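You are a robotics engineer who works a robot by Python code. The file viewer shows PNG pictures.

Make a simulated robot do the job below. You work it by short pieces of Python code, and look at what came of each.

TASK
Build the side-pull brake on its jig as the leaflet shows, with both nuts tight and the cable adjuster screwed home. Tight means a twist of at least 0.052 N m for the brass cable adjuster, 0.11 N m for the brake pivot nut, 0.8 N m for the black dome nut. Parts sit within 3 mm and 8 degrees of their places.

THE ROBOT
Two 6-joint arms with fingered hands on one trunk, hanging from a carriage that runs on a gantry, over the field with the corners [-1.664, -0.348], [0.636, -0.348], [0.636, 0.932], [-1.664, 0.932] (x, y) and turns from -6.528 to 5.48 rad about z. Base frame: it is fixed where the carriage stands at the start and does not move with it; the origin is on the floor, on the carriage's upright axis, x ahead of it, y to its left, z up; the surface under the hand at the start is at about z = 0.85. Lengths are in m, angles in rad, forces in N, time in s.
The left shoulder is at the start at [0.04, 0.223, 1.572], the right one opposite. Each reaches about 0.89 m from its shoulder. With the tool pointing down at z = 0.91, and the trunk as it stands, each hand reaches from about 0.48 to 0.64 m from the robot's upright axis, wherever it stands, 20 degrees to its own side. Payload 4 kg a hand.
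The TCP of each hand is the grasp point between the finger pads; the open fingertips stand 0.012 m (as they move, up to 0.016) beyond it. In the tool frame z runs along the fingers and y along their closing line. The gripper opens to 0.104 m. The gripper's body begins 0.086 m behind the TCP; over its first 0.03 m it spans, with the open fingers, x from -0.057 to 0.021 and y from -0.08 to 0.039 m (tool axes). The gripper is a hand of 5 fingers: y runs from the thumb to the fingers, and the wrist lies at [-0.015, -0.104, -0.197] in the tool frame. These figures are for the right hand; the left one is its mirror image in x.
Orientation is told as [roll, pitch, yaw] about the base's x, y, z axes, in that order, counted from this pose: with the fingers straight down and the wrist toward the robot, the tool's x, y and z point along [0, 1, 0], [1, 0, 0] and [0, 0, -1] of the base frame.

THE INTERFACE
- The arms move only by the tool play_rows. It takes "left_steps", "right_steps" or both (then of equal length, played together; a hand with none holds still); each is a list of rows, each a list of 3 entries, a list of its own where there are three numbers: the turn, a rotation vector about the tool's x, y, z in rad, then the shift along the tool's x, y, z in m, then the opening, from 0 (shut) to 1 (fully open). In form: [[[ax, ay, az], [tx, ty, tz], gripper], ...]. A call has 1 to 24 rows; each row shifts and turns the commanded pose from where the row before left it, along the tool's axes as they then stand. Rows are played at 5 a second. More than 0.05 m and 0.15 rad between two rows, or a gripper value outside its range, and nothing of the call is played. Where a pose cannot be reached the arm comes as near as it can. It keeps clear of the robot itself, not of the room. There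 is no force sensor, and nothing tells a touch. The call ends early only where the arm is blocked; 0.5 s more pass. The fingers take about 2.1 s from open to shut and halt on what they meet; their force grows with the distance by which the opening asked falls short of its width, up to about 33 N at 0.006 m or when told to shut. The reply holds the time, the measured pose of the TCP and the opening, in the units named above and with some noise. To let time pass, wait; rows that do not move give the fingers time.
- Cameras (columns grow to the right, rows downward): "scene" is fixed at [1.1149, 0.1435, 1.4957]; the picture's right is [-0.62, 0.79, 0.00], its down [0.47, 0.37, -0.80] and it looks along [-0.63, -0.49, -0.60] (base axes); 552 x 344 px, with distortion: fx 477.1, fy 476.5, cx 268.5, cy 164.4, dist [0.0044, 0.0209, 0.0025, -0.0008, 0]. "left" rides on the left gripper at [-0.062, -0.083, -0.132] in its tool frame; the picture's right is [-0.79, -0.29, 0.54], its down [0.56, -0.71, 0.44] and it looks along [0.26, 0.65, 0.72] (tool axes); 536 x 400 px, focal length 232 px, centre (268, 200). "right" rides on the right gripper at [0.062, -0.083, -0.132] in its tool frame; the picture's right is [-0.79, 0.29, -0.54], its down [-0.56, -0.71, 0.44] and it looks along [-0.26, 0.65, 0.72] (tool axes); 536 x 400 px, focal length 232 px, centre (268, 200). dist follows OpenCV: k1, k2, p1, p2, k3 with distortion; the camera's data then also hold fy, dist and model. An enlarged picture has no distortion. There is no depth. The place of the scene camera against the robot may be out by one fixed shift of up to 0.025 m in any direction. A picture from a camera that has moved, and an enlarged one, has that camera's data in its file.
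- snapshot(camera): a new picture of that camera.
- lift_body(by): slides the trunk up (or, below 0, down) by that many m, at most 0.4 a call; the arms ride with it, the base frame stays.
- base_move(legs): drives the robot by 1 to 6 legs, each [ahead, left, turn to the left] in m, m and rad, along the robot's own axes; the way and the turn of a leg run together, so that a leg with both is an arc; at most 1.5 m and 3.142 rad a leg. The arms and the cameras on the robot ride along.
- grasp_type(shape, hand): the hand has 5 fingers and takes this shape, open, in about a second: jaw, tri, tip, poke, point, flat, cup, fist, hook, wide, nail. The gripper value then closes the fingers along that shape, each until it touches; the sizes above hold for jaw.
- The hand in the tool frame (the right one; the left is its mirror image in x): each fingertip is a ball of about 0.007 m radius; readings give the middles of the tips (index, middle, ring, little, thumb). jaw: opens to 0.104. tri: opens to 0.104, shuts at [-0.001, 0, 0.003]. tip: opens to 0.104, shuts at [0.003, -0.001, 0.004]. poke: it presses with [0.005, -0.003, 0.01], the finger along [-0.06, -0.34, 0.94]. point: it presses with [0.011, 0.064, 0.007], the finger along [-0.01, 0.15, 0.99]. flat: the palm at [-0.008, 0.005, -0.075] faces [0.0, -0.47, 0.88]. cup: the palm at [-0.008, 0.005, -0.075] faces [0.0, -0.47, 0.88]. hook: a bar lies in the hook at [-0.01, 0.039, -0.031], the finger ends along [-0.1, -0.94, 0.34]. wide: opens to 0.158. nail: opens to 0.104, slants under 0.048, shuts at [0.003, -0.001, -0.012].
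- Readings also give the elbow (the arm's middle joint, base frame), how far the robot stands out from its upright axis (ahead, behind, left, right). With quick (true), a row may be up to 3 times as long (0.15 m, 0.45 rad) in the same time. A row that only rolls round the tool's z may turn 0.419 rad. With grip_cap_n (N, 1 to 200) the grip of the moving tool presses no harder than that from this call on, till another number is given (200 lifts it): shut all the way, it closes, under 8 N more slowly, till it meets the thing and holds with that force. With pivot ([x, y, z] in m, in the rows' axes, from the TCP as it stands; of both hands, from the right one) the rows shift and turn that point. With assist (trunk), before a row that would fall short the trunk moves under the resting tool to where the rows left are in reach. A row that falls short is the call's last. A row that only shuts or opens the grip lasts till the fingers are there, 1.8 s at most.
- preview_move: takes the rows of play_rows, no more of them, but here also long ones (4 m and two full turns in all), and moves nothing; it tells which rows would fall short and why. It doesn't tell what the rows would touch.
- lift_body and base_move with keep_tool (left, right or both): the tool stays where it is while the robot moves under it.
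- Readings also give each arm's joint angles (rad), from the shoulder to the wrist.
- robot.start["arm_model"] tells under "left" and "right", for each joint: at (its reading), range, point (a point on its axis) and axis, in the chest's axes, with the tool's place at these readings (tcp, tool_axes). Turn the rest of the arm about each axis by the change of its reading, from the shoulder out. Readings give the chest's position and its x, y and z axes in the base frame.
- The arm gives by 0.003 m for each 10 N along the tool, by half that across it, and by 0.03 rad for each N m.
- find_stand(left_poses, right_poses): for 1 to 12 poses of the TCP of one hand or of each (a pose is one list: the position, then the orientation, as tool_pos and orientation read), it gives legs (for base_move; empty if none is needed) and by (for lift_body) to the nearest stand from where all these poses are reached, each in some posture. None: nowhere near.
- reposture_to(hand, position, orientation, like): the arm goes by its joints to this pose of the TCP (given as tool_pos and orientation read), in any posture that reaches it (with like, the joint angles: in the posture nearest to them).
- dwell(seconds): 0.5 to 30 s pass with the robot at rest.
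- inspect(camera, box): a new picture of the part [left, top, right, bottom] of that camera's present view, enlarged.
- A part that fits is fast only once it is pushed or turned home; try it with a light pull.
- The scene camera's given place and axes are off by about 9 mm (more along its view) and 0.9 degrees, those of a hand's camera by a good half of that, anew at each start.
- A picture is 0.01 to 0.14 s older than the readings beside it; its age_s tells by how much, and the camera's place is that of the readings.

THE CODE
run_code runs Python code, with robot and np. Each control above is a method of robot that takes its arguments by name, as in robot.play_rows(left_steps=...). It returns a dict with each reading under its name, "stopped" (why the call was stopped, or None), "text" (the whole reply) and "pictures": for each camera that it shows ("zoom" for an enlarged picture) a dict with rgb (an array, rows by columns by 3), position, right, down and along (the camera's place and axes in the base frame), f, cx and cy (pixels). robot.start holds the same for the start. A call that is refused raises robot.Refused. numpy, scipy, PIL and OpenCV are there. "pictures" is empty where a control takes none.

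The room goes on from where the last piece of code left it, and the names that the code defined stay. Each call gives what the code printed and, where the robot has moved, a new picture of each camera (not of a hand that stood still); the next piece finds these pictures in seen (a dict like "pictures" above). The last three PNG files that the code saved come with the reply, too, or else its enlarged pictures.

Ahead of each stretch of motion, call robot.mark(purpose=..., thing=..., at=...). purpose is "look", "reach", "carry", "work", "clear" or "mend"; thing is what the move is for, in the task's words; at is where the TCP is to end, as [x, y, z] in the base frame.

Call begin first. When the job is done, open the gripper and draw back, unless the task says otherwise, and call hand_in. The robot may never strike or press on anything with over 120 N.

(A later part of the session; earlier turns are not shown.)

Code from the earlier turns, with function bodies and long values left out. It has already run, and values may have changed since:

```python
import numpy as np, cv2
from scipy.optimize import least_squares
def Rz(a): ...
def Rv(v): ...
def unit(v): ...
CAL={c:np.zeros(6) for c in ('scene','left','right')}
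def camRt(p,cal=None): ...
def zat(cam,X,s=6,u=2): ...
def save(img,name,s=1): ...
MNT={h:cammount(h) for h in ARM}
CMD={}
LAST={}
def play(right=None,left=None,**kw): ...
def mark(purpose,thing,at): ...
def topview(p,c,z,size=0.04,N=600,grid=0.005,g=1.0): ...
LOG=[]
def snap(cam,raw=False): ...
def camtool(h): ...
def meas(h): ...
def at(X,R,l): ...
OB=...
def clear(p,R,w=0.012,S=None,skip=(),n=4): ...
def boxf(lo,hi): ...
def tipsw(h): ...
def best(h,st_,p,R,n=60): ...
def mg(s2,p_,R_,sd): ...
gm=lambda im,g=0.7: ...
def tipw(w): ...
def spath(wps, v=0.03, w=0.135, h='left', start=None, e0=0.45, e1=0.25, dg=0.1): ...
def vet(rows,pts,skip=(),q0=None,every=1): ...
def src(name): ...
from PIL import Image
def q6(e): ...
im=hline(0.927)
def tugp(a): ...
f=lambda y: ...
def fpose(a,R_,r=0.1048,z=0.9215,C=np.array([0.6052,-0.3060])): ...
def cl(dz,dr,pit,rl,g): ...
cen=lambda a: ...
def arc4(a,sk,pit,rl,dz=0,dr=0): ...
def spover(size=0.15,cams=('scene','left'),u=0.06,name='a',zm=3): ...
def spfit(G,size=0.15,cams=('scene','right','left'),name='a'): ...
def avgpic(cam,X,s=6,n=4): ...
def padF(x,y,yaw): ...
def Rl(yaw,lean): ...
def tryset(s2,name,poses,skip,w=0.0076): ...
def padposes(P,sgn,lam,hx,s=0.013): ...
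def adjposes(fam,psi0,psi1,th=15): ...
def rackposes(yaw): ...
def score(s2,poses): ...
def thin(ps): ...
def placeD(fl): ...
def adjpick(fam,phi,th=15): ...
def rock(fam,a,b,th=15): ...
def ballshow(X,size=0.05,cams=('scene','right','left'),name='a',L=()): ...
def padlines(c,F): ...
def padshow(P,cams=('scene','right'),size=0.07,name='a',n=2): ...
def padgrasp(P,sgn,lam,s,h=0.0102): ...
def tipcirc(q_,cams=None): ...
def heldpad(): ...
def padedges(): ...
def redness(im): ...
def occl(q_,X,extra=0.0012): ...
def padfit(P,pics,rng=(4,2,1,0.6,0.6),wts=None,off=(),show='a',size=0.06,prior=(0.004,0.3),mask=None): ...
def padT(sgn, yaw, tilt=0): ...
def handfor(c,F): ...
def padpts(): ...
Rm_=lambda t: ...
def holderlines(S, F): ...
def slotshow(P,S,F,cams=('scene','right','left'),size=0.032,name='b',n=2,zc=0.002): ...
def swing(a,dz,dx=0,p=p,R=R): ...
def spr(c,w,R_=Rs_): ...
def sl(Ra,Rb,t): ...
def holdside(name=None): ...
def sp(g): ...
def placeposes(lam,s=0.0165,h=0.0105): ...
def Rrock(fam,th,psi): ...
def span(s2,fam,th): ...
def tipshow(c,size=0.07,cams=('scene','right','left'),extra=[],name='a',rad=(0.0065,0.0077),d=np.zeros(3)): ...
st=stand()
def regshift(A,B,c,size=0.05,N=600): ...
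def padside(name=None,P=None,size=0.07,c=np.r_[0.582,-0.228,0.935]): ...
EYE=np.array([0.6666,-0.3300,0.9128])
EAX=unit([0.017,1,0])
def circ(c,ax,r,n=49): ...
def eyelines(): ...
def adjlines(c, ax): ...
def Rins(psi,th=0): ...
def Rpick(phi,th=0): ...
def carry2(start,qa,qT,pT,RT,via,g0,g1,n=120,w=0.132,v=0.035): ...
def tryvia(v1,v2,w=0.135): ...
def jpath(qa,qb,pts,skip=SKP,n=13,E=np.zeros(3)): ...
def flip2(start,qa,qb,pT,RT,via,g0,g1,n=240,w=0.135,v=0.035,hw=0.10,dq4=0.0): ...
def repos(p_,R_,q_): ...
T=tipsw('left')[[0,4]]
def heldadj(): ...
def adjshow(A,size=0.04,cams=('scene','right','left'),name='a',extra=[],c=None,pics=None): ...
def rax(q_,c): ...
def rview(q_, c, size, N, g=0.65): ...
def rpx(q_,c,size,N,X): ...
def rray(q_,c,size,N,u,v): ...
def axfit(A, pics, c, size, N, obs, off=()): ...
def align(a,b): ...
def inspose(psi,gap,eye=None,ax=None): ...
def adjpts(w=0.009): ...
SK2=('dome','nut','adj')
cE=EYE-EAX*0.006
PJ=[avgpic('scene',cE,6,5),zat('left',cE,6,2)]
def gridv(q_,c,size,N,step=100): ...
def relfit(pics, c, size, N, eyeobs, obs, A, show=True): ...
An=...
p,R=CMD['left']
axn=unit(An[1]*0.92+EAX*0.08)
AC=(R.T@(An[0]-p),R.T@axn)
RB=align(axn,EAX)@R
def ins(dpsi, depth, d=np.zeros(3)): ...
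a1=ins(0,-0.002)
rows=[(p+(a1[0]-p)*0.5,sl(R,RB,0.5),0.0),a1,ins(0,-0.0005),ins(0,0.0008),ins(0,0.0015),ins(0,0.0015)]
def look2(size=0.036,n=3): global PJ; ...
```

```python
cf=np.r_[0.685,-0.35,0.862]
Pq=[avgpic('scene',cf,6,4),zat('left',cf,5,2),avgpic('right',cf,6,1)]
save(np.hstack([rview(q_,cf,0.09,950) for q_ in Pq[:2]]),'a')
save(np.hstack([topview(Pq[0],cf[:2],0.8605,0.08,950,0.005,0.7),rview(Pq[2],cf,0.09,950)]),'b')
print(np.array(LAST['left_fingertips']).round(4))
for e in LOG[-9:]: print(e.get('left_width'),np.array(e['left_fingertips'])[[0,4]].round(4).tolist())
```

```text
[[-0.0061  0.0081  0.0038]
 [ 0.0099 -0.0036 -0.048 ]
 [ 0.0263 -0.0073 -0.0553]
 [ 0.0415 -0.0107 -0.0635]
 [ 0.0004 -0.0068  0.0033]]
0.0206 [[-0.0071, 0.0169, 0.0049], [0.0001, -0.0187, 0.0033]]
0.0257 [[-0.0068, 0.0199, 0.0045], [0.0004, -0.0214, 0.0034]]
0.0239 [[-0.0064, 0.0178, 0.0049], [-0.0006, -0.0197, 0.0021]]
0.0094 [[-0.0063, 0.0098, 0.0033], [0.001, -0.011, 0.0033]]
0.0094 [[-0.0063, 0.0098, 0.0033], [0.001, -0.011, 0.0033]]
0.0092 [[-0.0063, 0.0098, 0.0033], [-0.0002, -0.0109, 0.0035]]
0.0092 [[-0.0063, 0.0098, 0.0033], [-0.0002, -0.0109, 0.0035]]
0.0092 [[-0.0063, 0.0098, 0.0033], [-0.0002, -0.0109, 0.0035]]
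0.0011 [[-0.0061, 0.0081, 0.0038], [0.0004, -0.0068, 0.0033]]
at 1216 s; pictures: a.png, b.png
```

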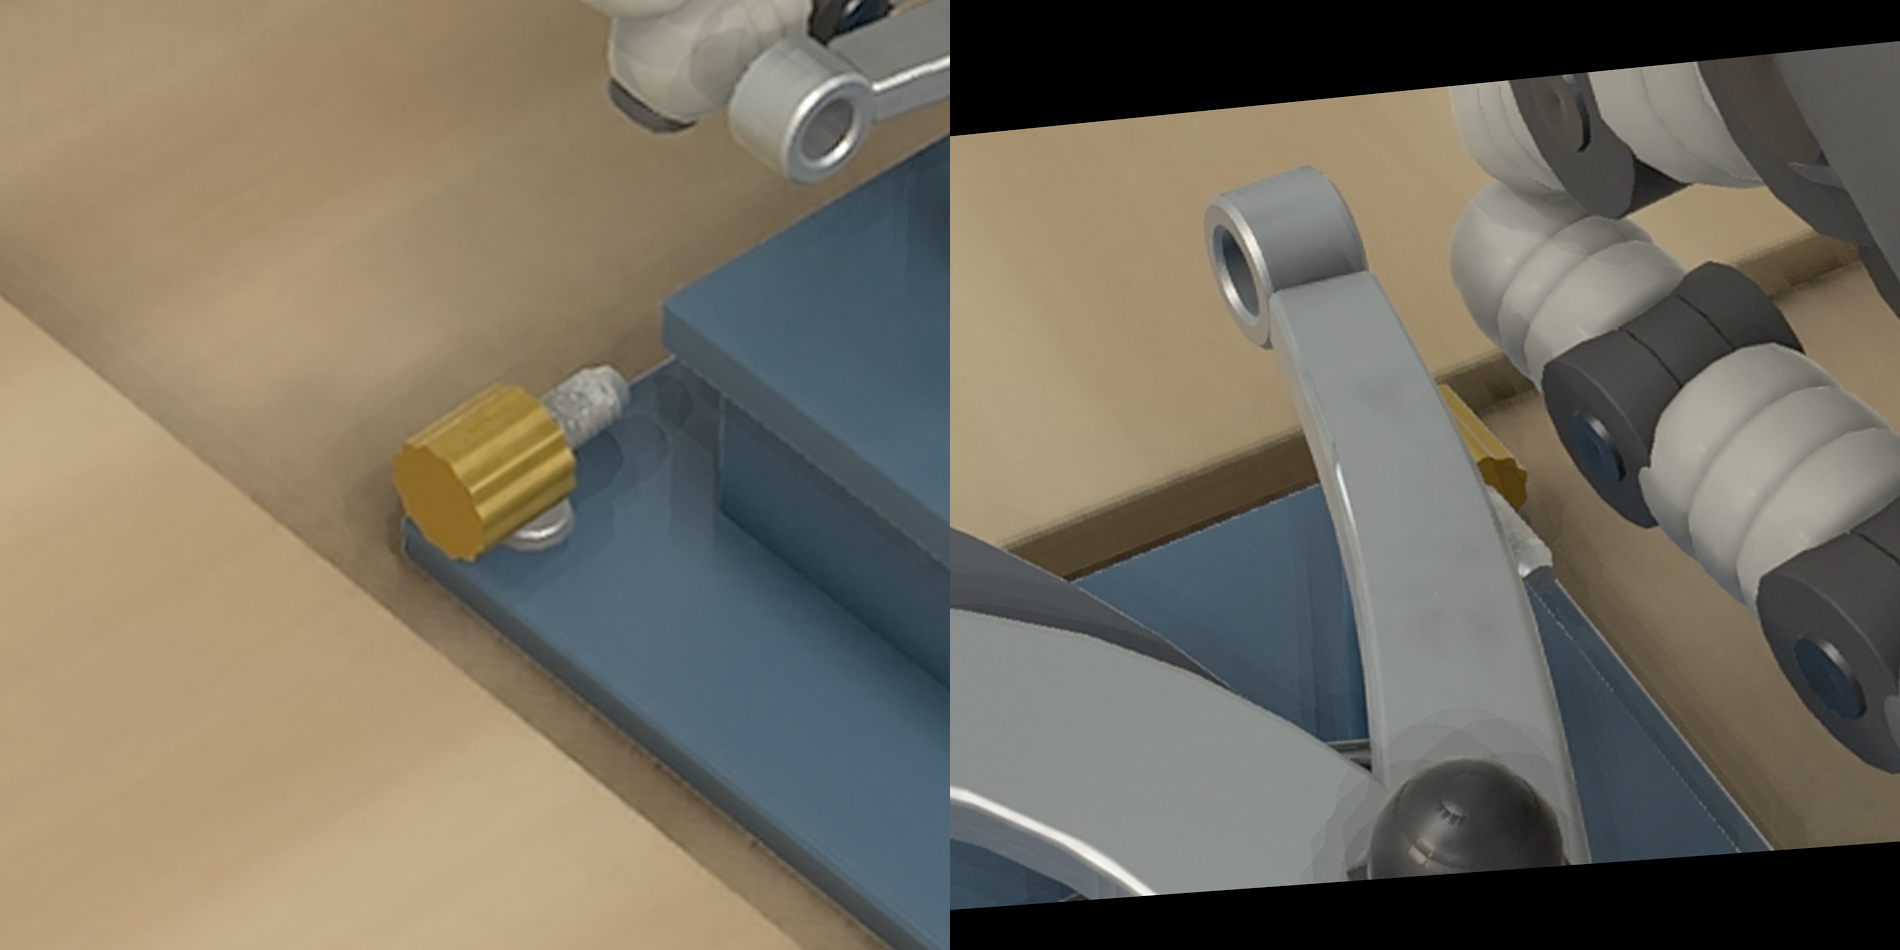

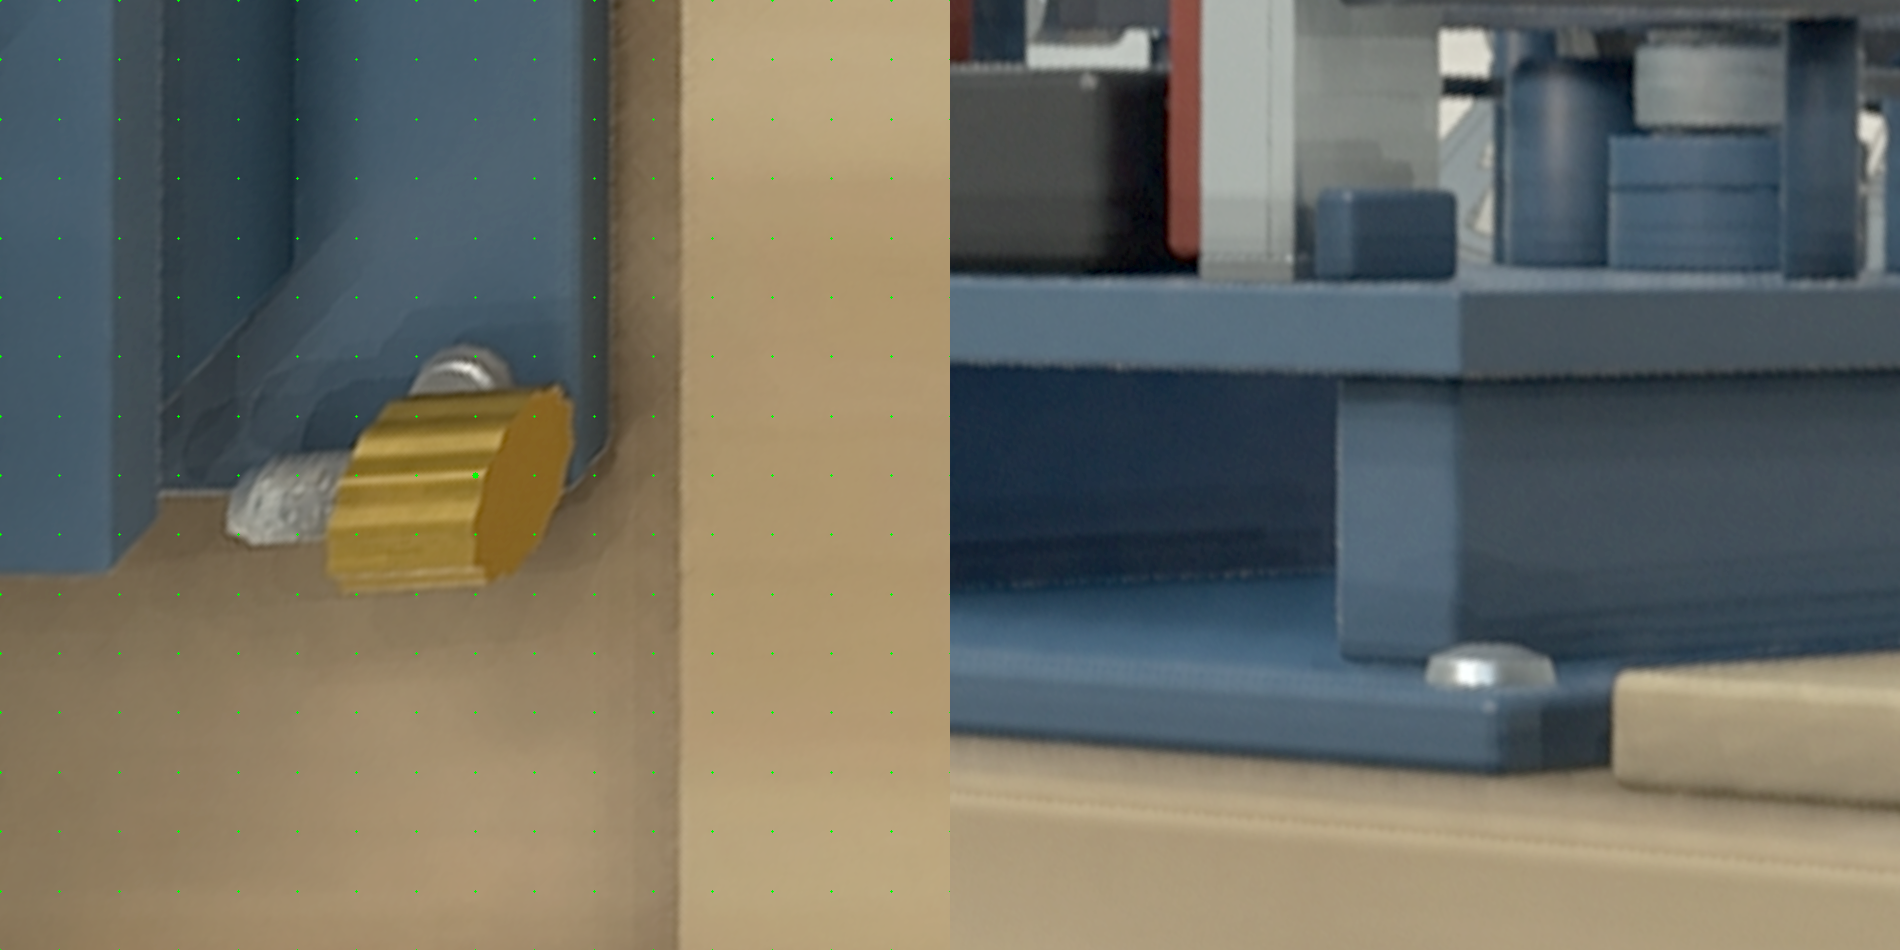

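```python
import glob,os,json
fs=sorted(glob.glob('*_zoom.png'),key=lambda f:int(f.split('_')[0]))[-60:]
im=Image.open(fs[-1]); print(im.info.keys()); print({k:str(v)[:400] for k,v in im.info.items()})
def loadpic(f):
    im=Image.open(f); d={}
    for k,v in im.info.items():
        try: d.update(json.loads(v))
        except Exception: pass
    return np.array(im.convert('RGB')),d
for f in fs:
    a,d=loadpic(f)
    if a.shape[0]==400 and d.get('position',[0])[0]>0.4: print(f,{k:(np.round(v,3).tolist() if not isinstance(v,str) else v) for k,v in d.items() if k in('position','f','cx','cy')})
```

```text
Traceback (most recent call last):
  File "code773", line 3, in <module>
    im=Image.open(fs[-1]); print(im.info.keys()); print({k:str(v)[:400] for k,v in im.info.items()})
                  ~~^^^^
IndexError: list index out of range
at 1216 s; pictures: none, as the robot has not moved
```

```python
print(os.getcwd(),sorted(os.listdir('.'))[:40])
r_=robot.inspect(camera='left',box=[230,210,320,280]); print(r_['text'][:500]); print({k:v for k,v in r_['pictures']['zoom'].items() if k!='rgb'})
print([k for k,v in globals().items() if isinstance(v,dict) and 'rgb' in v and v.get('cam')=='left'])
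```

```text
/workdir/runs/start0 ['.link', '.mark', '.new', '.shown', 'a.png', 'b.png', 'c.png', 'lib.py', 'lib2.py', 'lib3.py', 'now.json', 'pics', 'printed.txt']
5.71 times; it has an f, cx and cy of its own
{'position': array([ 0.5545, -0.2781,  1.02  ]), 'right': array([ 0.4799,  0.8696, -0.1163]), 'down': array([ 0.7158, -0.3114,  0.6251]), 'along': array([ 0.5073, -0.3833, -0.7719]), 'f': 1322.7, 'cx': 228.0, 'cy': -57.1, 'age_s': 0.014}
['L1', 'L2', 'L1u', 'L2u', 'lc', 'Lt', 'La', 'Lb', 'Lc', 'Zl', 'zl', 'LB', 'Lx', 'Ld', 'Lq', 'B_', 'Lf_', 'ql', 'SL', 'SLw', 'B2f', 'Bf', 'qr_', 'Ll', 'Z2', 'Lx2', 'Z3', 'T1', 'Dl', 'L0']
at 1216 s; pictures: 6988_zoom.png
```

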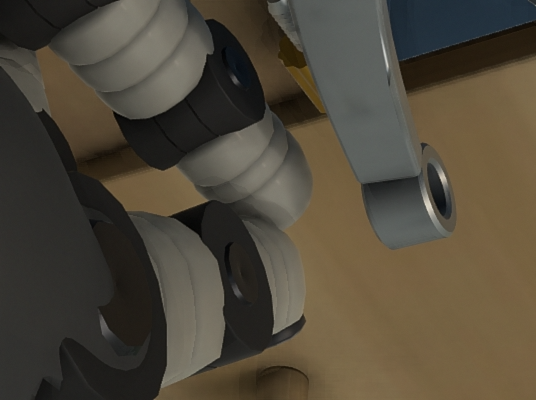

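```python
fs=sorted(glob.glob('pics/*'),key=lambda f:os.path.getmtime(f))[-110:]
print(fs[-3:]); im=Image.open(fs[-1]); print({k:str(v)[:400] for k,v in im.info.items()})
LP=[]
for f in fs:
    if not f.endswith('zoom.png'): continue
    a,d=loadpic(f)
    if a.shape[0]==400 and d.get('position',[0])[0]>0.4: LP.append((f,a,d)); print(f,{k:(np.round(v,3).tolist() if not isinstance(v,str) else v) for k,v in d.items() if k in('position','f','cx','cy')})
```

```text
['pics/2812_left.json', 'pics/2407_scene.json', 'pics/5200_zoom.png']
{}
Traceback (most recent call last):
  File "code775", line 6, in <module>
    a,d=loadpic(f)
        ^^^^^^^
NameError: name 'loadpic' is not defined
at 1216 s; pictures: none, as the robot has not moved
```

```python
fs=sorted(glob.glob('pics/*_zoom.json'),key=lambda f:int(os.path.basename(f).split('_')[0]))[-60:]
LP=[]
for f in fs:
    d=json.load(open(f)); 
    if 0.4<d['position'][0]<1.0: LP.append((f,np.array(Image.open(f[:-4]+'png').convert('RGB')),d)); print(f,np.round(d['position'],3),d['f'],d['cx'],d['cy'])
def canon(a,d,box=(245,228,305,278),s=12):
    u=(np.arange(box[0],box[2],1/s)-268)/232*d['f']+d['cx']; v=(np.arange(box[1],box[3],1/s)-200)/232*d['f']+d['cy']
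    im=gm(cv2.remap(a,*np.meshgrid(u.astype(np.float32),v.astype(np.float32)),cv2.INTER_CUBIC),0.6).copy()
    for x in range(0,im.shape[1],60):
        for y in range(0,im.shape[0],60): cv2.circle(im,(x,y),1,(0,255,0),-1)
    return im
ims=[canon(a,d,s=10) for f,a,d in LP[-9:-3]]
save(np.vstack([np.hstack(ims[:3]),np.hstack(ims[3:])]),'a')
```

```text
pics/6801_zoom.json [ 0.619 -0.165  1.111] 925.9 203.6 1.6
pics/6811_zoom.json [ 0.62  -0.166  1.096] 925.9 201.2 0.4
pics/6822_zoom.json [ 0.575 -0.18   1.115] 925.9 239.2 -113.2
pics/6861_zoom.json [ 0.575 -0.181  1.093] 1389.3 585.2 -629.5
pics/6888_zoom.json [ 0.71  -0.029  0.803] 925.9 208.4 -25.2
pics/6899_zoom.json [ 0.71  -0.054  0.802] 925.9 250.8 0.4
pics/6910_zoom.json [ 0.71  -0.054  0.802] 925.9 251.2 0.0
pics/6926_zoom.json [ 0.708 -0.048  0.846] 1389.3 205.9 -96.5
pics/6949_zoom.json [ 0.552 -0.277  1.015] 1389.3 154.3 -104.9
pics/6963_zoom.json [ 0.552 -0.277  1.015] 1388.1 107.0 -97.2
pics/6974_zoom.json [ 0.554 -0.278  1.02 ] 1387.8 140.3 -86.6
pics/6985_zoom.json [ 0.554 -0.278  1.02 ] 1157.4 173.0 97.5
pics/6988_zoom.json [ 0.554 -0.278  1.02 ] 1322.7 228.0 -57.1
at 1216 s; pictures: a.png
```

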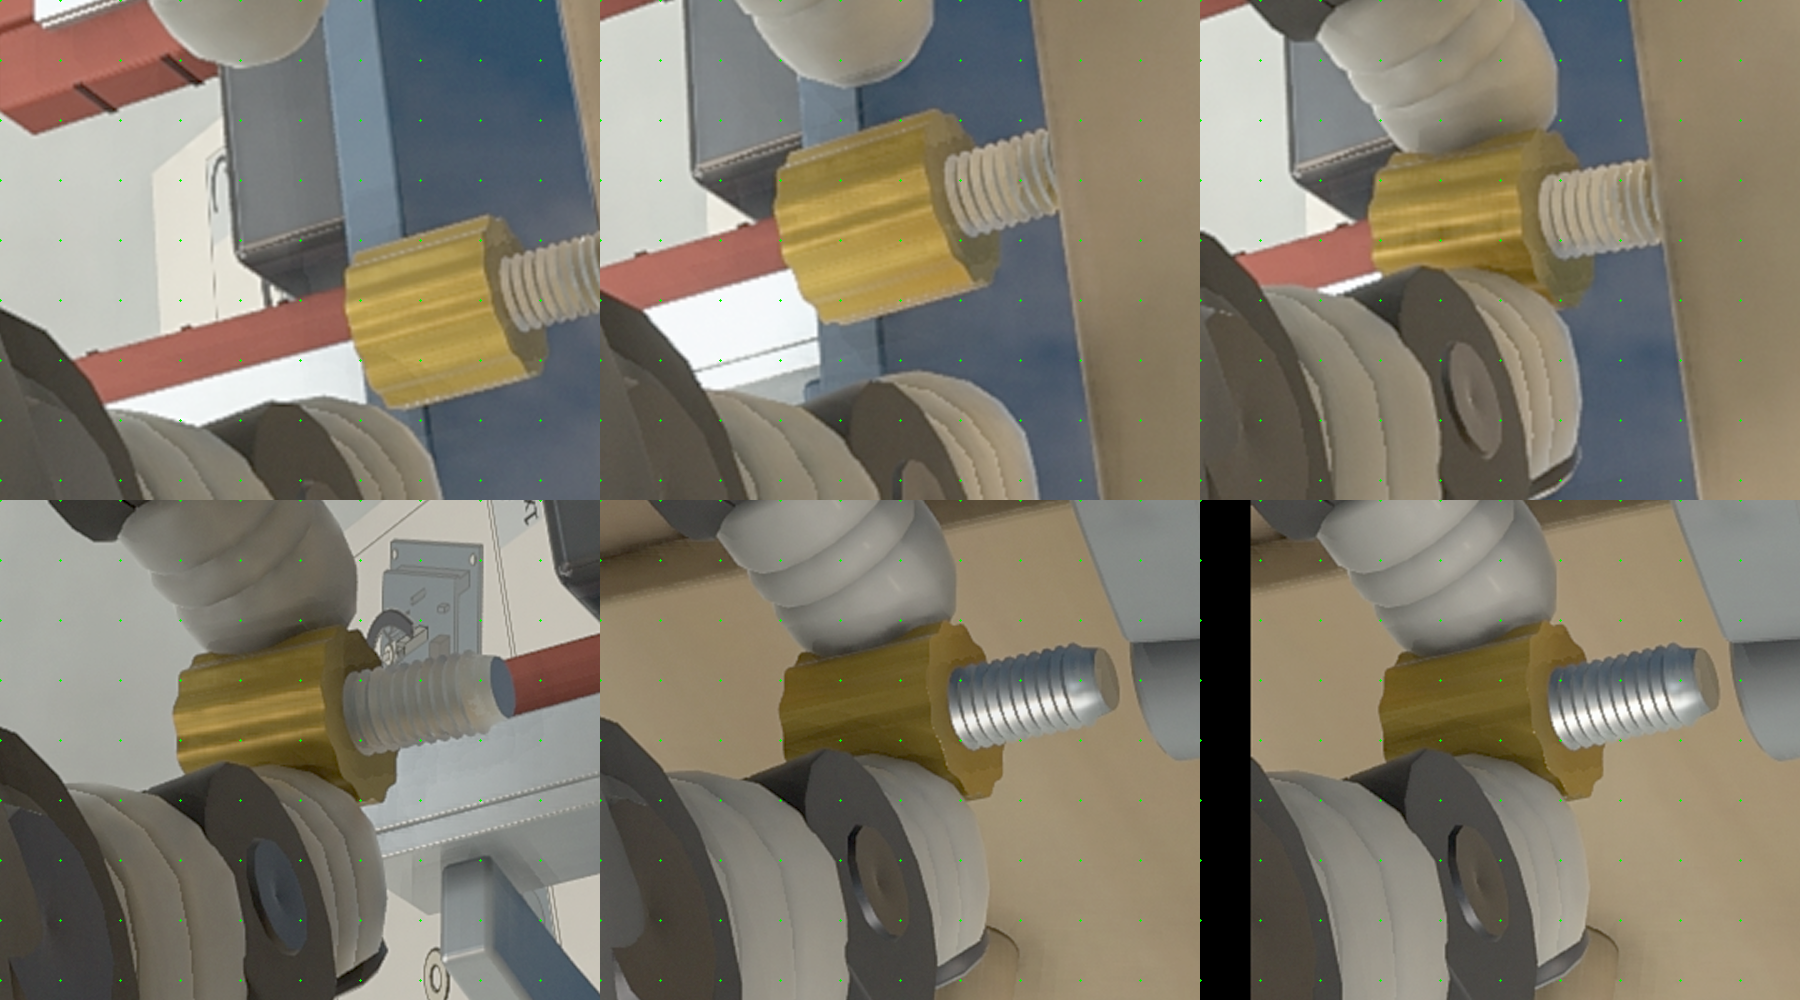

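```python
print(src('camtool')); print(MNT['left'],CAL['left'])
q_=snap('left'); pc_,Rc_=camtool('left') if False else meas('left')
def toolray(u,v):
    M,o=camRt(q_); raw=q_['raw']; Mg=np.stack([raw['right'],raw['down'],raw['along']],1); Rt=Mg@MNT['left'][1].T if MNT['left'][1].shape==(3,3) else None
    pt=np.array(raw['position'])-Rt@MNT['left'][0]; d=M@[(u-268)/232,(v-200)/232,1]; return Rt.T@(o-pt),unit(Rt.T@d)
for nm,(u,v) in dict(before=(245+(885-600)/10,228+22.0),pinch=(245+28.0,228+22.0),lift=(245+28.2,228+21.9),hover=(245+28.6,228+21.4)).items():
    o,d=toolray(u,v); print(nm,[(y,((o+d*(y/1000-o[1])/d[1])*1000).round(1).tolist()) for y in (-1.5,-0.5,0.5)])
Af=(np.array([0.683,-0.3512,0.8605]),np.array([-1.,-0.03,0]))
PJ=adjshow(Af,size=0.04,cams=('scene','left'))
```

```text
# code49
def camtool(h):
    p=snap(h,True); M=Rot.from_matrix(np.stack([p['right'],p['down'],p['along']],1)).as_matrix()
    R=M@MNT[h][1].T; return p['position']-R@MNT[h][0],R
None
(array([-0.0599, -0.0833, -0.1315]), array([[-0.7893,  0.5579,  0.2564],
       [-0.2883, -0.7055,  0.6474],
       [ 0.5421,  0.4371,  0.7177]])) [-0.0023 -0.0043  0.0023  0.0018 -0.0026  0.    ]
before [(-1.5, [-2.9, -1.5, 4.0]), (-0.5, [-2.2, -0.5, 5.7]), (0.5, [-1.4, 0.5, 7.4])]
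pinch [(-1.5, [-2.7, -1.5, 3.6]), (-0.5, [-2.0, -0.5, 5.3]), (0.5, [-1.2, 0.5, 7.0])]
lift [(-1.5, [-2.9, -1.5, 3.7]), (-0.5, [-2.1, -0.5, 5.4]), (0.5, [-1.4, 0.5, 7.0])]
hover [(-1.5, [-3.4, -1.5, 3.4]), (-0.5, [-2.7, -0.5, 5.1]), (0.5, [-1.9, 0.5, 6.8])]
at 1216 s; pictures: a.png
```

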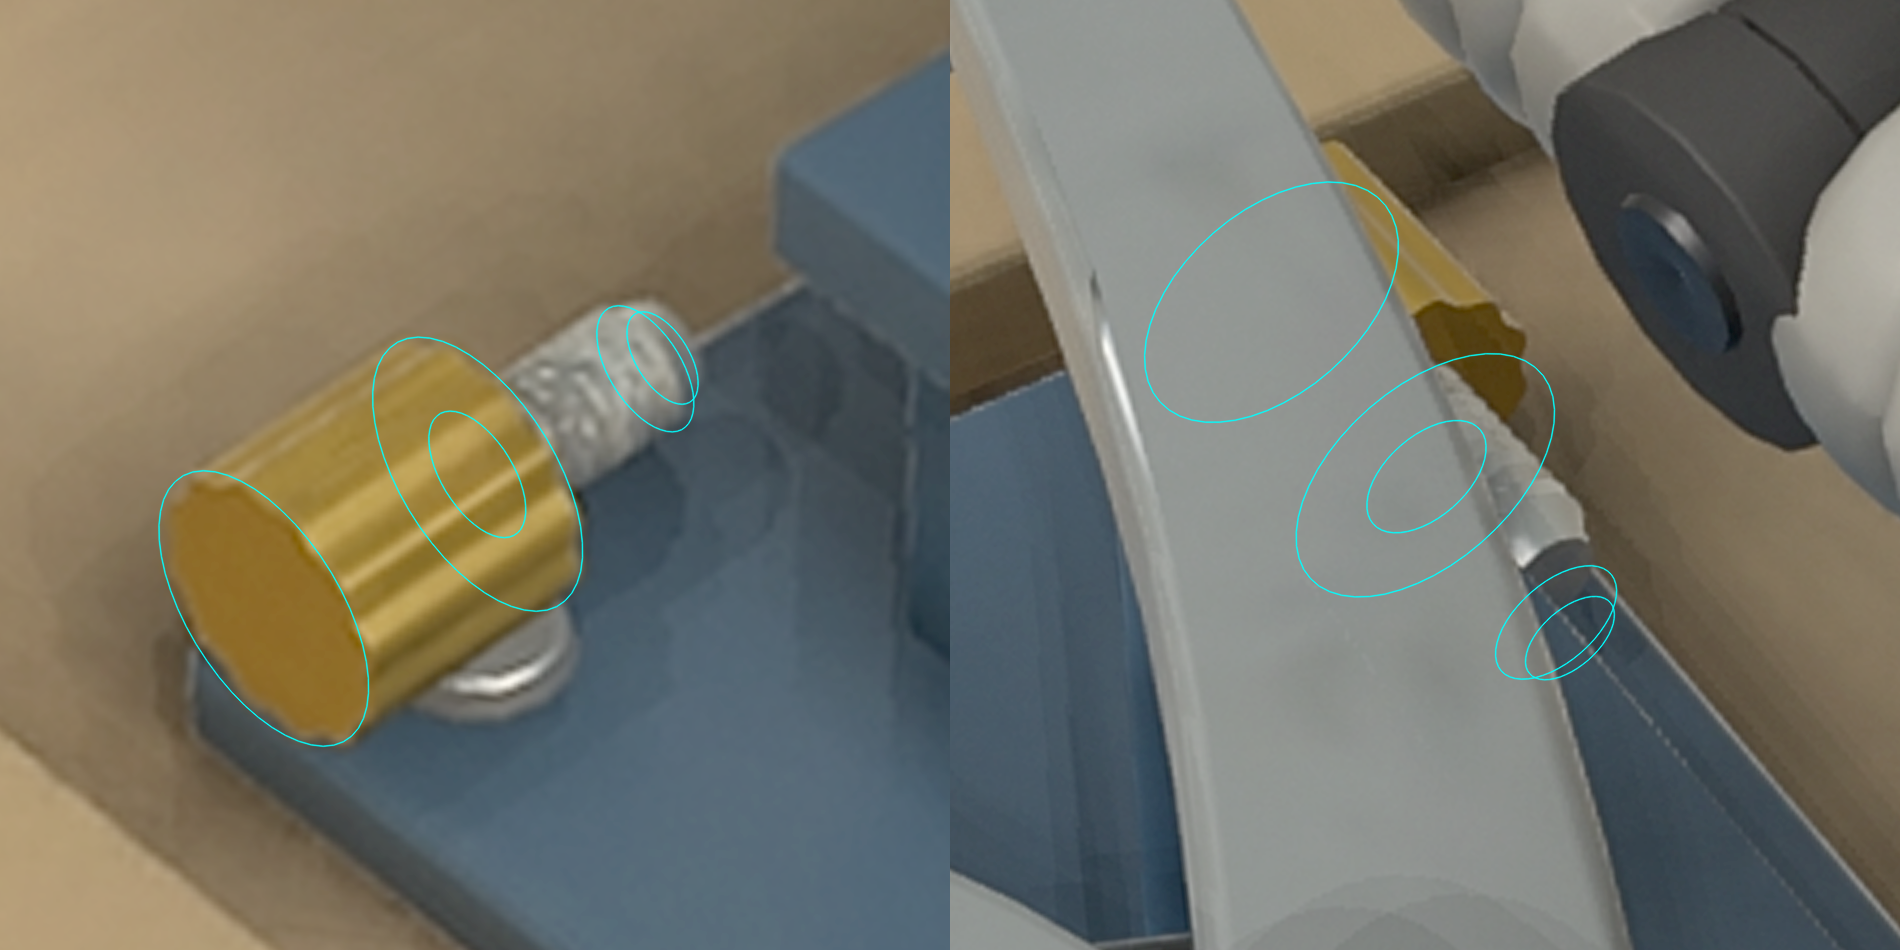

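```python
Af=relfit(Pq[:2],cf,0.09,950,[(828,131),(288,272)],[(0,-0.0061,439,506),(0,0.017,613,386),(1,0.017,588,578)],Af); print(Af)
print([ (z,float(OB['base'](np.array([[0.68,-0.30,z]]))[0])) for z in (0.86,)], [float(OB['base'](np.array([x]))[0]) for x in ([0.70,-0.30,0.852],[0.68,-0.365,0.852])], [float(OB['boards'](np.array([x]))[0]) for x in ([0.69,-0.35,0.852],[0.71,-0.35,0.87],[0.71,-0.38,0.87])])
print([(k,round(float(f(np.array([[0.70,-0.37,0.87]]))[0]),3)) for k,f in OB.items() if f(np.array([[0.70,-0.37,0.87]]))[0]<0.06])
```

```text
eye off px [[-2. -2.]
 [34. -3.]]
d [2.32 3.37 3.1 ] off [] res [-0.    0.    0.05  0.05  0.04 -0.05]
tip in eye frame mm [  2.08 -18.78 -48.74] head [ 19.02 -17.5  -49.2 ] axis deg x,z [-57.1   1.5]
(array([ 0.6853, -0.3478,  0.8636]), array([-0.998 , -0.058 ,  0.0267]))
[(0.86, 0.0040000000000000036)] [0.01100000000000001, 0.01100000000000001] [0.010000000000000009, 0.012700000000000045, 0.012700000000000045]
[('plate', 0.043), ('base', 0.024), ('rails', 0.047), ('table', 0.02), ('boards', 0.013)]
at 1216 s; pictures: a.png
```

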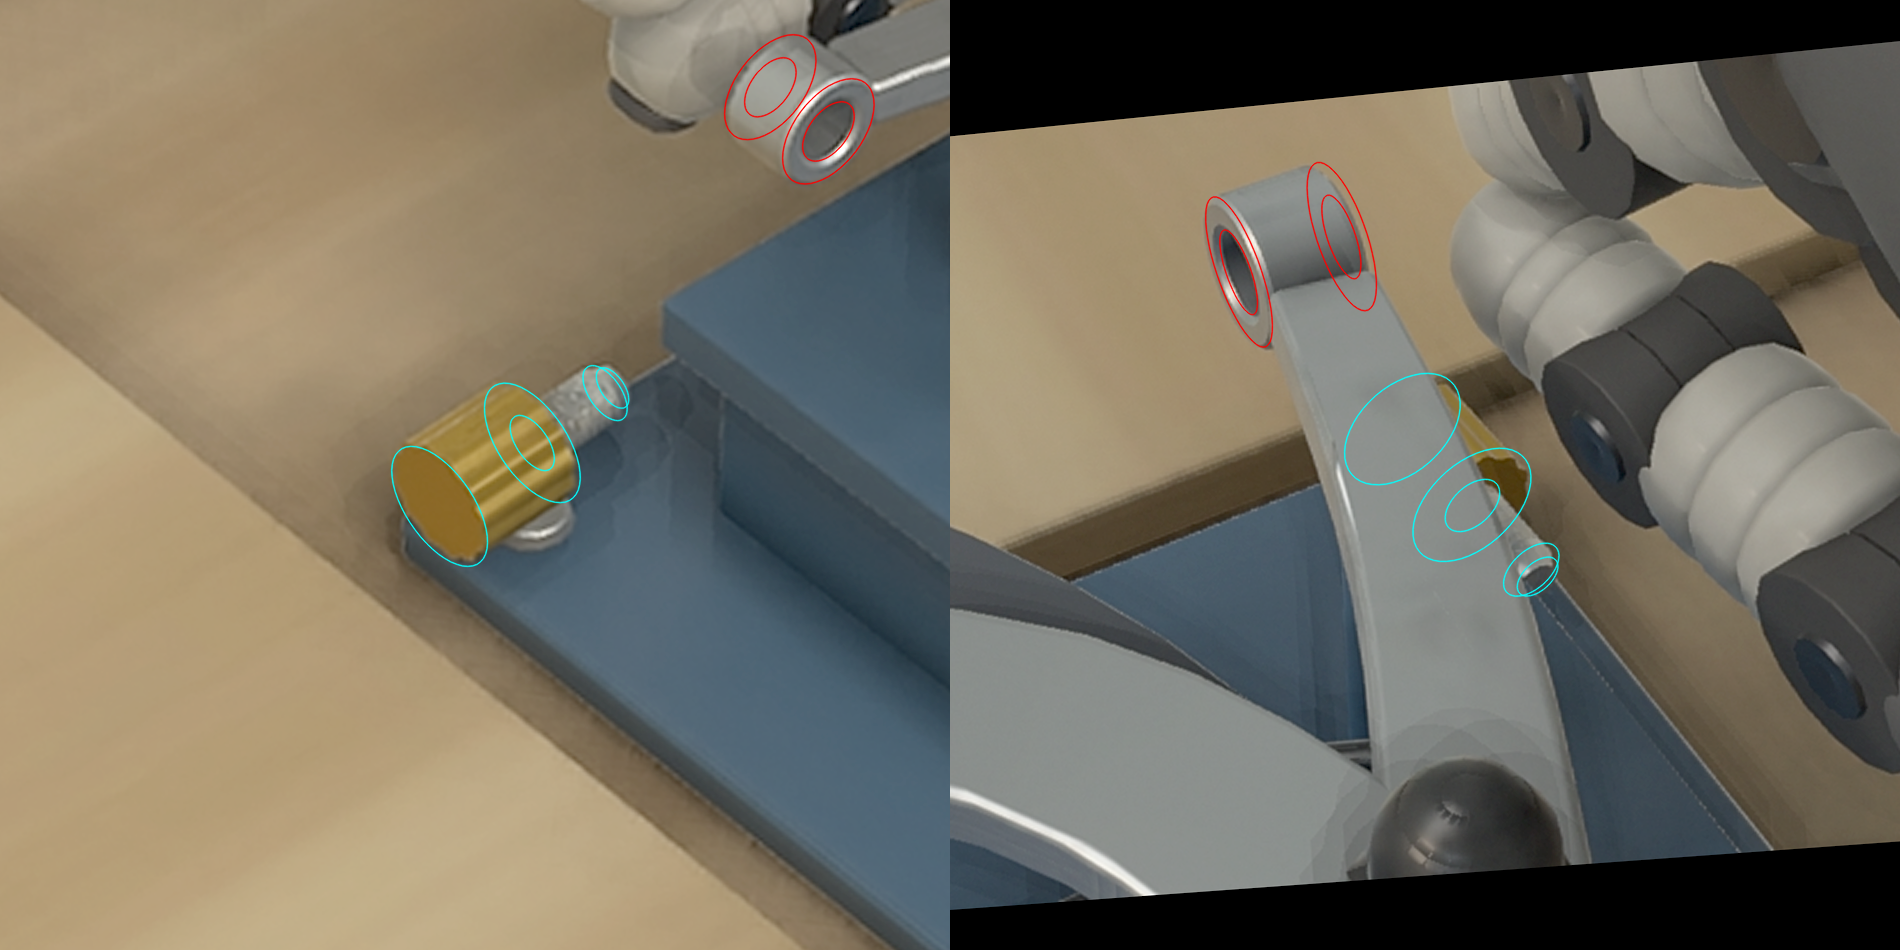

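```python
uu=unit([-0.0070,0.0205,0.0]); zz_=np.array([0,0,1.]); GA=np.stack([np.cross(uu,zz_),uu,zz_],1); PA=np.array([-0.0030,-0.0005,0.0026])
AF=np.array([0.6848,-0.3484,0.8625]); YA=93.1
OB['base']=boxf([0.532,-0.3543,0.85],[0.690,-0.197,0.8562]); OB['eye']=boxf([0.661,-0.3305,0.9073],[0.6722,-0.3218,0.9183]); OB.pop('adj',None); SK2=('dome','nut','rivet')
for th in (0,8,15):
  for psi in (-10,-15,-20):
    R_=Rz(np.radians(YA))@Rins(psi,th); p_=at(AF,R_,PA); b=[x for x in best('left',st,p_,R_,n=4) if x[1][4]<0]
    print(th,psi,b[0][0],b[0][1].round(2),'open',clear(p_,R_,S=tipw(0.02),skip=SK2,n=5),'shut',clear(p_,R_,S=tipw(0.011),skip=SK2,n=2))
for th in (0,8,15):
    q=np.array([0.17,0.22,1.3,-0.1,-1.55,-0.9]); o=[]
    for psi in range(-80,41,10):
        R_=Rins(psi,th); a,q1=mg(st,at(EYE-EAX*0.017,R_,PA),R_,q); q=q1 if a>-1 else q; o.append(round(float(a),2))
    print(th,o)
```

```text
0 -10 0.55 [-0.13  0.37  1.46 -0.05 -1.06  0.94] open [(-5.4, 'eye', 24), (-4.4, 'silver', 24), (-0.4, 'plate', 19), (1.2, 'base', 15), (1.8, 'table', 0)] shut [(-4.5, 'eye', 24), (-3.5, 'silver', 24)]
0 -15 0.56 [-0.08  0.38  1.43  0.02 -1.15  0.87] open [(-2.5, 'eye', 24), (-1.4, 'silver', 23), (-0.0, 'plate', 19), (0.4, 'table', 0), (2.6, 'base', 15)] shut [(-1.3, 'eye', 24), (-0.2, 'silver', 24)]
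0 -20 0.57 [-0.02  0.39  1.38  0.09 -1.23  0.81] open [(-1.0, 'table', 0), (0.4, 'plate', 18), (0.9, 'eye', 23), (1.9, 'silver', 23), (3.4, 'base', 0)] shut [(-0.6, 'base', 0), (0.5, 'table', 0)]
8 -10 0.61 [-0.17  0.44  1.49  0.13 -0.99  0.97] open [(1.3, 'eye', 23), (1.5, 'base', 15), (1.6, 'table', 0), (2.1, 'silver', 23), (2.2, 'plate', 18)] shut [(0.6, 'base', 15), (2.1, 'eye', 24)]
8 -15 0.63 [-0.12  0.45  1.46  0.2  -1.09  0.91] open [(0.2, 'table', 0), (2.2, 'plate', 18), (2.6, 'eye', 23), (3.0, 'base', 15), (3.5, 'silver', 23)] shut [(0.0, 'base', 0), (1.4, 'table', 0)]
8 -20 0.63 [-0.06  0.46  1.41  0.27 -1.17  0.86] open [(-1.2, 'table', 0), (2.3, 'plate', 18), (3.1, 'boards', 3), (3.3, 'base', 0), (4.5, 'eye', 22)] shut [(-0.6, 'base', 0), (0.4, 'table', 0)]
15 -10 0.67 [-0.2   0.5   1.49  0.28 -0.91  0.99] open [(1.5, 'table', 0), (1.9, 'base', 15), (3.6, 'plate', 17), (4.5, 'boards', 2), (6.5, 'eye', 23)] shut [(0.7, 'base', 0), (2.5, 'table', 0)]
15 -15 0.68 [-0.15  0.51  1.46  0.36 -1.01  0.93] open [(0.0, 'table', 0), (3.3, 'base', 15), (3.3, 'boards', 3), (3.5, 'plate', 17), (6.5, 'rails', 15)] shut [(-0.0, 'base', 0), (1.4, 'table', 0)]
15 -20 0.69 [-0.09  0.51  1.42  0.43 -1.11  0.88] open [(-1.4, 'table', 0), (1.8, 'boards', 4), (3.3, 'base', 0), (3.6, 'plate', 17), (6.6, 'rails', 15)] shut [(-0.6, 'base', 0), (0.4, 'table', 0)]
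0 [0.22, 0.26, 0.32, 0.4, 0.5, 0.62, 0.75, 0.86, 0.94, 0.99, 0.89, 0.6, -1.0]
8 [0.23, 0.27, 0.33, 0.41, 0.47, 0.53, 0.64, 0.76, 0.84, 0.85, 0.75, 0.38, -1.0]
15 [0.25, 0.29, 0.35, 0.39, 0.4, 0.45, 0.54, 0.63, 0.69, 0.68, 0.57, -1.0, -1.0]
at 1216 s; pictures: none, as the robot has not moved
```

```python
RQ=Rz(np.radians(YA))@Rins(-13,12); pQ=at(AF,RQ,PA); p,R=CMD['left']; E=np.array([-0.001,0.0008,-0.001])
wps=[(p+[0.006,-0.008,0.008],sl(R,RQ,0.08),0.06),(np.array([0.685,-0.362,0.93]),sl(R,RQ,0.5),0.2),(pQ-E+[0.004,-0.004,0.04],sl(R,RQ,0.92),0.2),(pQ-E+[0.001,-0.001,0.019],RQ,0.2)]
rows=spath(wps,v=0.014,w=0.13); rows+=[rows[-1]]
q_=vet([(a+E,b_,c) for a,b_,c in rows],lambda g:tipw(g*0.104),skip=SK2)
assert min(clear(a+E,b_,S=tipw(c*0.104),skip=SK2,n=1)[0][0] for a,b_,c in rows)>4
mark('mend','brass cable adjuster, picked up again',pQ); r=play(left=rows,grip_cap_n=5)
T=tipsw('left')[[0,4]]; print((T-AF)*1000)
def tipc(T=None,cam=None,rad=(0.0065,0.0077)):
    T=tipsw('left')[[0,4]] if T is None else T; return [(t,r_) for t,r_ in zip(T,rad)]
def both(A,c,size=0.06,cams=('scene','left'),name='a',n=2,eye=False):
    T=tipsw('left')[[0,4]]; pics=[avgpic(cam,c,6 if cam!='left' else (6 if size<0.05 else 4),n if cam!='left' else 1) for cam in cams]; N=1900//len(pics); ims=[]
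    for q_ in pics:
        im=rview(q_,c,size,N); o=camRt(q_)[1]
        for L_,col in ((adjlines(*A) if A else [],(0,255,255)),([circ(t,unit(t-o),r_) for t,r_ in zip(T,(0.0065,0.0077))],(255,255,0)),(eyelines() if eye else [],(255,0,0))):
            for l in L_: cv2.polylines(im,[np.round(rpx(q_,c,size,N,l)*8).astype(np.int32)],False,col,1,cv2.LINE_AA,3)
        ims.append(im)
    save(np.hstack(ims),name); return pics
AXF=unit([-0.998,-0.055,0]); PJ=both((AF,AXF),AF+[0,0,0.008])
```

```text
19 rows, step [0.011 0.126] min margin 0.28 q end [-0.18  0.51  1.55  0.29 -1.05  0.97]
  clear [(14.6, 'eye'), (19.4, 'eye'), (20.2, 'eye'), (21.1, 'eye'), (21.8, 'eye'), (22.2, 'eye'), (22.2, 'eye'), (21.8, 'eye'), (20.8, 'eye'), (19.0, 'eye'), (16.6, 'eye'), (13.8, 'eye'), (11.2, 'eye'), (9.5, 'eye'), (7.9, 'eye'), (5.5, 'eye'), (4.1, 'eye'), (3.7, 'eye'), (3.7, 'eye')]
Traceback (most recent call last):
  File "code780", line 5, in <module>
    assert min(clear(a+E,b_,S=tipw(c*0.104),skip=SK2,n=1)[0][0] for a,b_,c in rows)>4
           ^^^^^^^^^^^^^^^^^^^^^^^^^^^^^^^^^^^^^^^^^^^^^^^^^^^^^^^^^^^^^^^^^^^^^^^^^^
AssertionError
at 1216 s; pictures: none, as the robot has not moved
```

```python
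wps=[(p+[0.006,-0.008,0.008],sl(R,RQ,0.08),0.06),(np.array([0.686,-0.362,0.93]),sl(R,RQ,0.5),0.2),(pQ-E+[0.007,-0.005,0.04],sl(R,RQ,0.92),0.2),(pQ-E+[0.004,-0.002,0.019],RQ,0.2)]
rows=spath(wps,v=0.014,w=0.13); rows+=[rows[-1]]
cl=[clear(a+E,b_,S=tipw(c*0.104),skip=SK2,n=1)[0][0] for a,b_,c in rows]; print(min(cl)); assert min(cl)>4
mark('mend','brass cable adjuster, picked up again',pQ); r=play(left=rows,grip_cap_n=5)
T=tipsw('left')[[0,4]]; print((T-AF)*1000)
def both(A,c,size=0.06,cams=('scene','left'),name='a',n=2,eye=False):
    T=tipsw('left')[[0,4]]; pics=[avgpic(cam,c,6 if cam!='left' else (6 if size<0.05 else 4),n if cam!='left' else 1) for cam in cams]; N=1900//len(pics); ims=[]
    for q_ in pics:
        im=rview(q_,c,size,N); o=camRt(q_)[1]
        for L_,col in ((adjlines(*A) if A else [],(0,255,255)),([circ(t,unit(t-o),r_) for t,r_ in zip(T,(0.0065,0.0077))],(255,255,0)),(eyelines() if eye else [],(255,0,0))):
            for l in L_: cv2.polylines(im,[np.round(rpx(q_,c,size,N,l)*8).astype(np.int32)],False,col,1,cv2.LINE_AA,3)
        ims.append(im)
    save(np.hstack(ims),name); return pics
AXF=unit([-0.998,-0.055,0]); PJ=both((AF,AXF),AF+[0,0,0.008])
```

```text
6.7
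left t=1219.6 pos [ 0.6915 -0.3509  0.8847] rpy [ -7.1  16.  -67.7] w 0.0224 err mm [-1.7  0.1  0.2] deg [-0.16 -0.07  0.01] q [-0.18  0.52  1.54  0.3  -1.05  0.97] zc 1.4728
[[  5.2521 -19.6071  14.4623]
 [  0.1522  14.1694  23.5434]]
at 1220 s; pictures: scene, left, a.png
```

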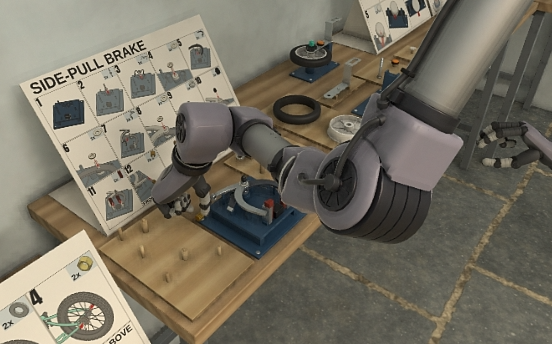

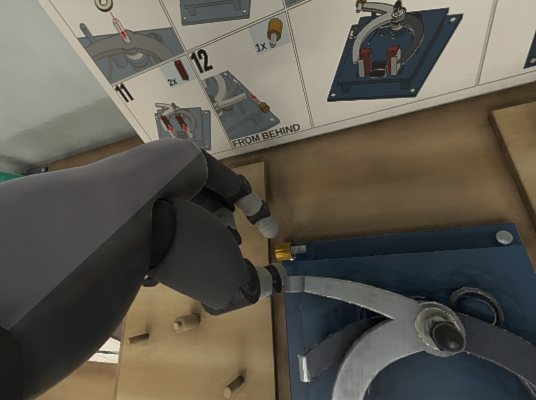

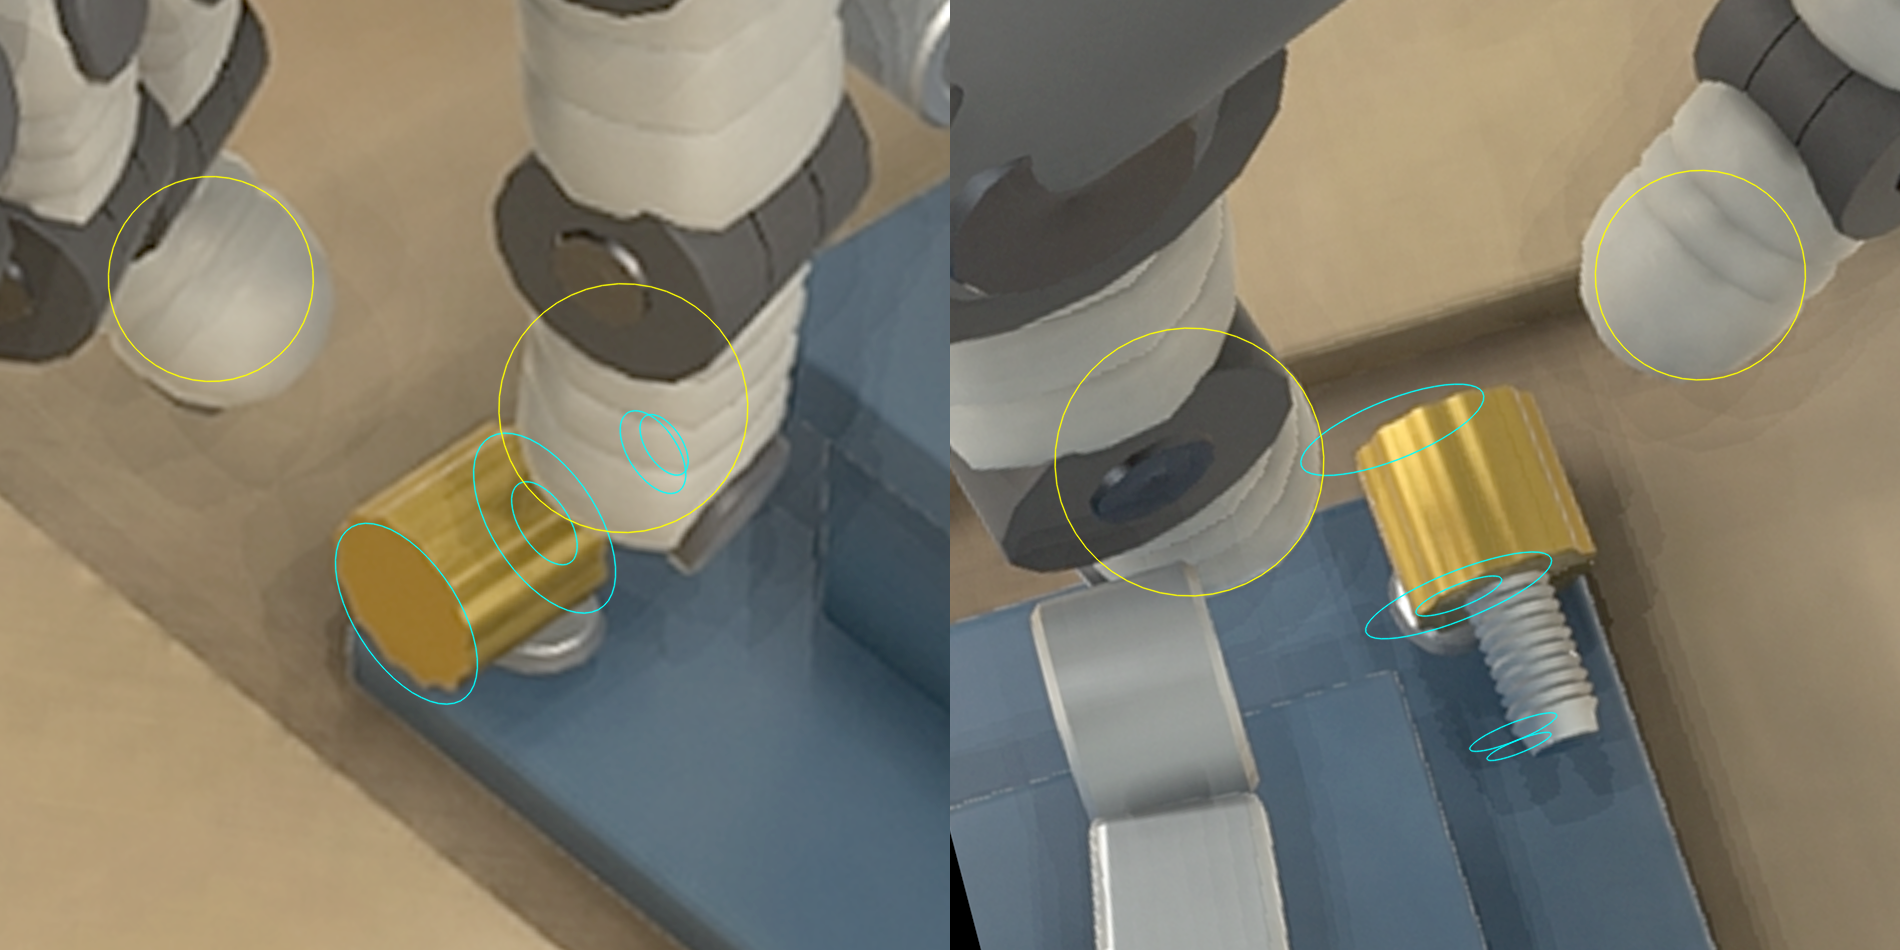

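```python
c_=AF+[0,0,0.008]; T=tipsw('left')[[0,4]]
def f(x):
    d=x[:3]; A=np.r_[x[3:5],0.8626]; ax=unit([-1,x[5],0]); r=[]
    for X,i,uv,w in ((T[0]+d,0,(222,300),0.7),(T[1]+d,0,(641,426),0.7),(A-ax*0.0061,0,(405,603),1),(A+ax*0.0061-d,1,(557,585),1),(A+ax*0.017-d,1,(615,743),1)):
        r+=list((rpx(PJ[i],c_,0.06,950,X)[0]-uv)/15.8*w)
    return np.r_[r,d*50]
s=least_squares(f,np.r_[0,0,0,AF[:2],-0.05],x_scale=[1e-3]*5+[0.1]); print((s.x[:3]*1000).round(1),s.x[3:].round(4),s.fun.round(2))
dH=s.x[:3]; AF=np.r_[s.x[3:5],0.8626]; AXF=unit([-1,s.x[5],0]); print((T+dH-AF)*1000)
pm,Rm=meas('left'); print((pm+dH+Rm@PA-AF)*1000)
```

```text
[ 0.1  1.9 -0.4] [ 0.6844 -0.3493 -0.0678] [ 0.25 -0.05 -0.01  0.12 -0.17 -0.06 -0.25  0.25  0.14 -0.09  0.01  0.09 -0.02]
[[  5.8405 -16.8247  13.9544]
 [  0.7406  16.9518  23.0355]]
[ 3.8546  0.028  19.721 ]
at 1220 s; pictures: none, as the robot has not moved
```

```python
p,R=CMD['left']; R1=Rv(AXF*np.radians(2))@R; c0=p+R@PA; d=np.array([-0.0037,-0.0004,-0.0194])
def pp(f,fx): R_=sl(R,R1,f); return c0+d*[fx,f,f]-R_@PA,R_
rows=[(*pp(0.2,0.2),0.2),(*pp(0.5,0.5),0.19),(*pp(0.78,0.8),0.18),(*pp(0.93,1),0.175),(*pp(1,1),0.175),(*pp(1,1),0.175)]
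r=play(left=rows); T=tipsw('left')[[0,4]]; print((T+dH-AF)*1000)
PJ=both((AF,AXF),AF,size=0.048)
```

```text
left t=1221.3 pos [ 0.6877 -0.3526  0.8655] rpy [ -8.   14.5 -68. ] w 0.0181 err mm [-1.8 -1.3  0.4] deg [ 0.18  0.3  -0.09] q [-0.17  0.48  1.47  0.25 -0.97  0.96] zc 1.4728
[[  1.7506 -16.4111  -4.0722]
 [ -3.7234  14.7331   4.1455]]
at 1221 s; pictures: scene, left, a.png
```

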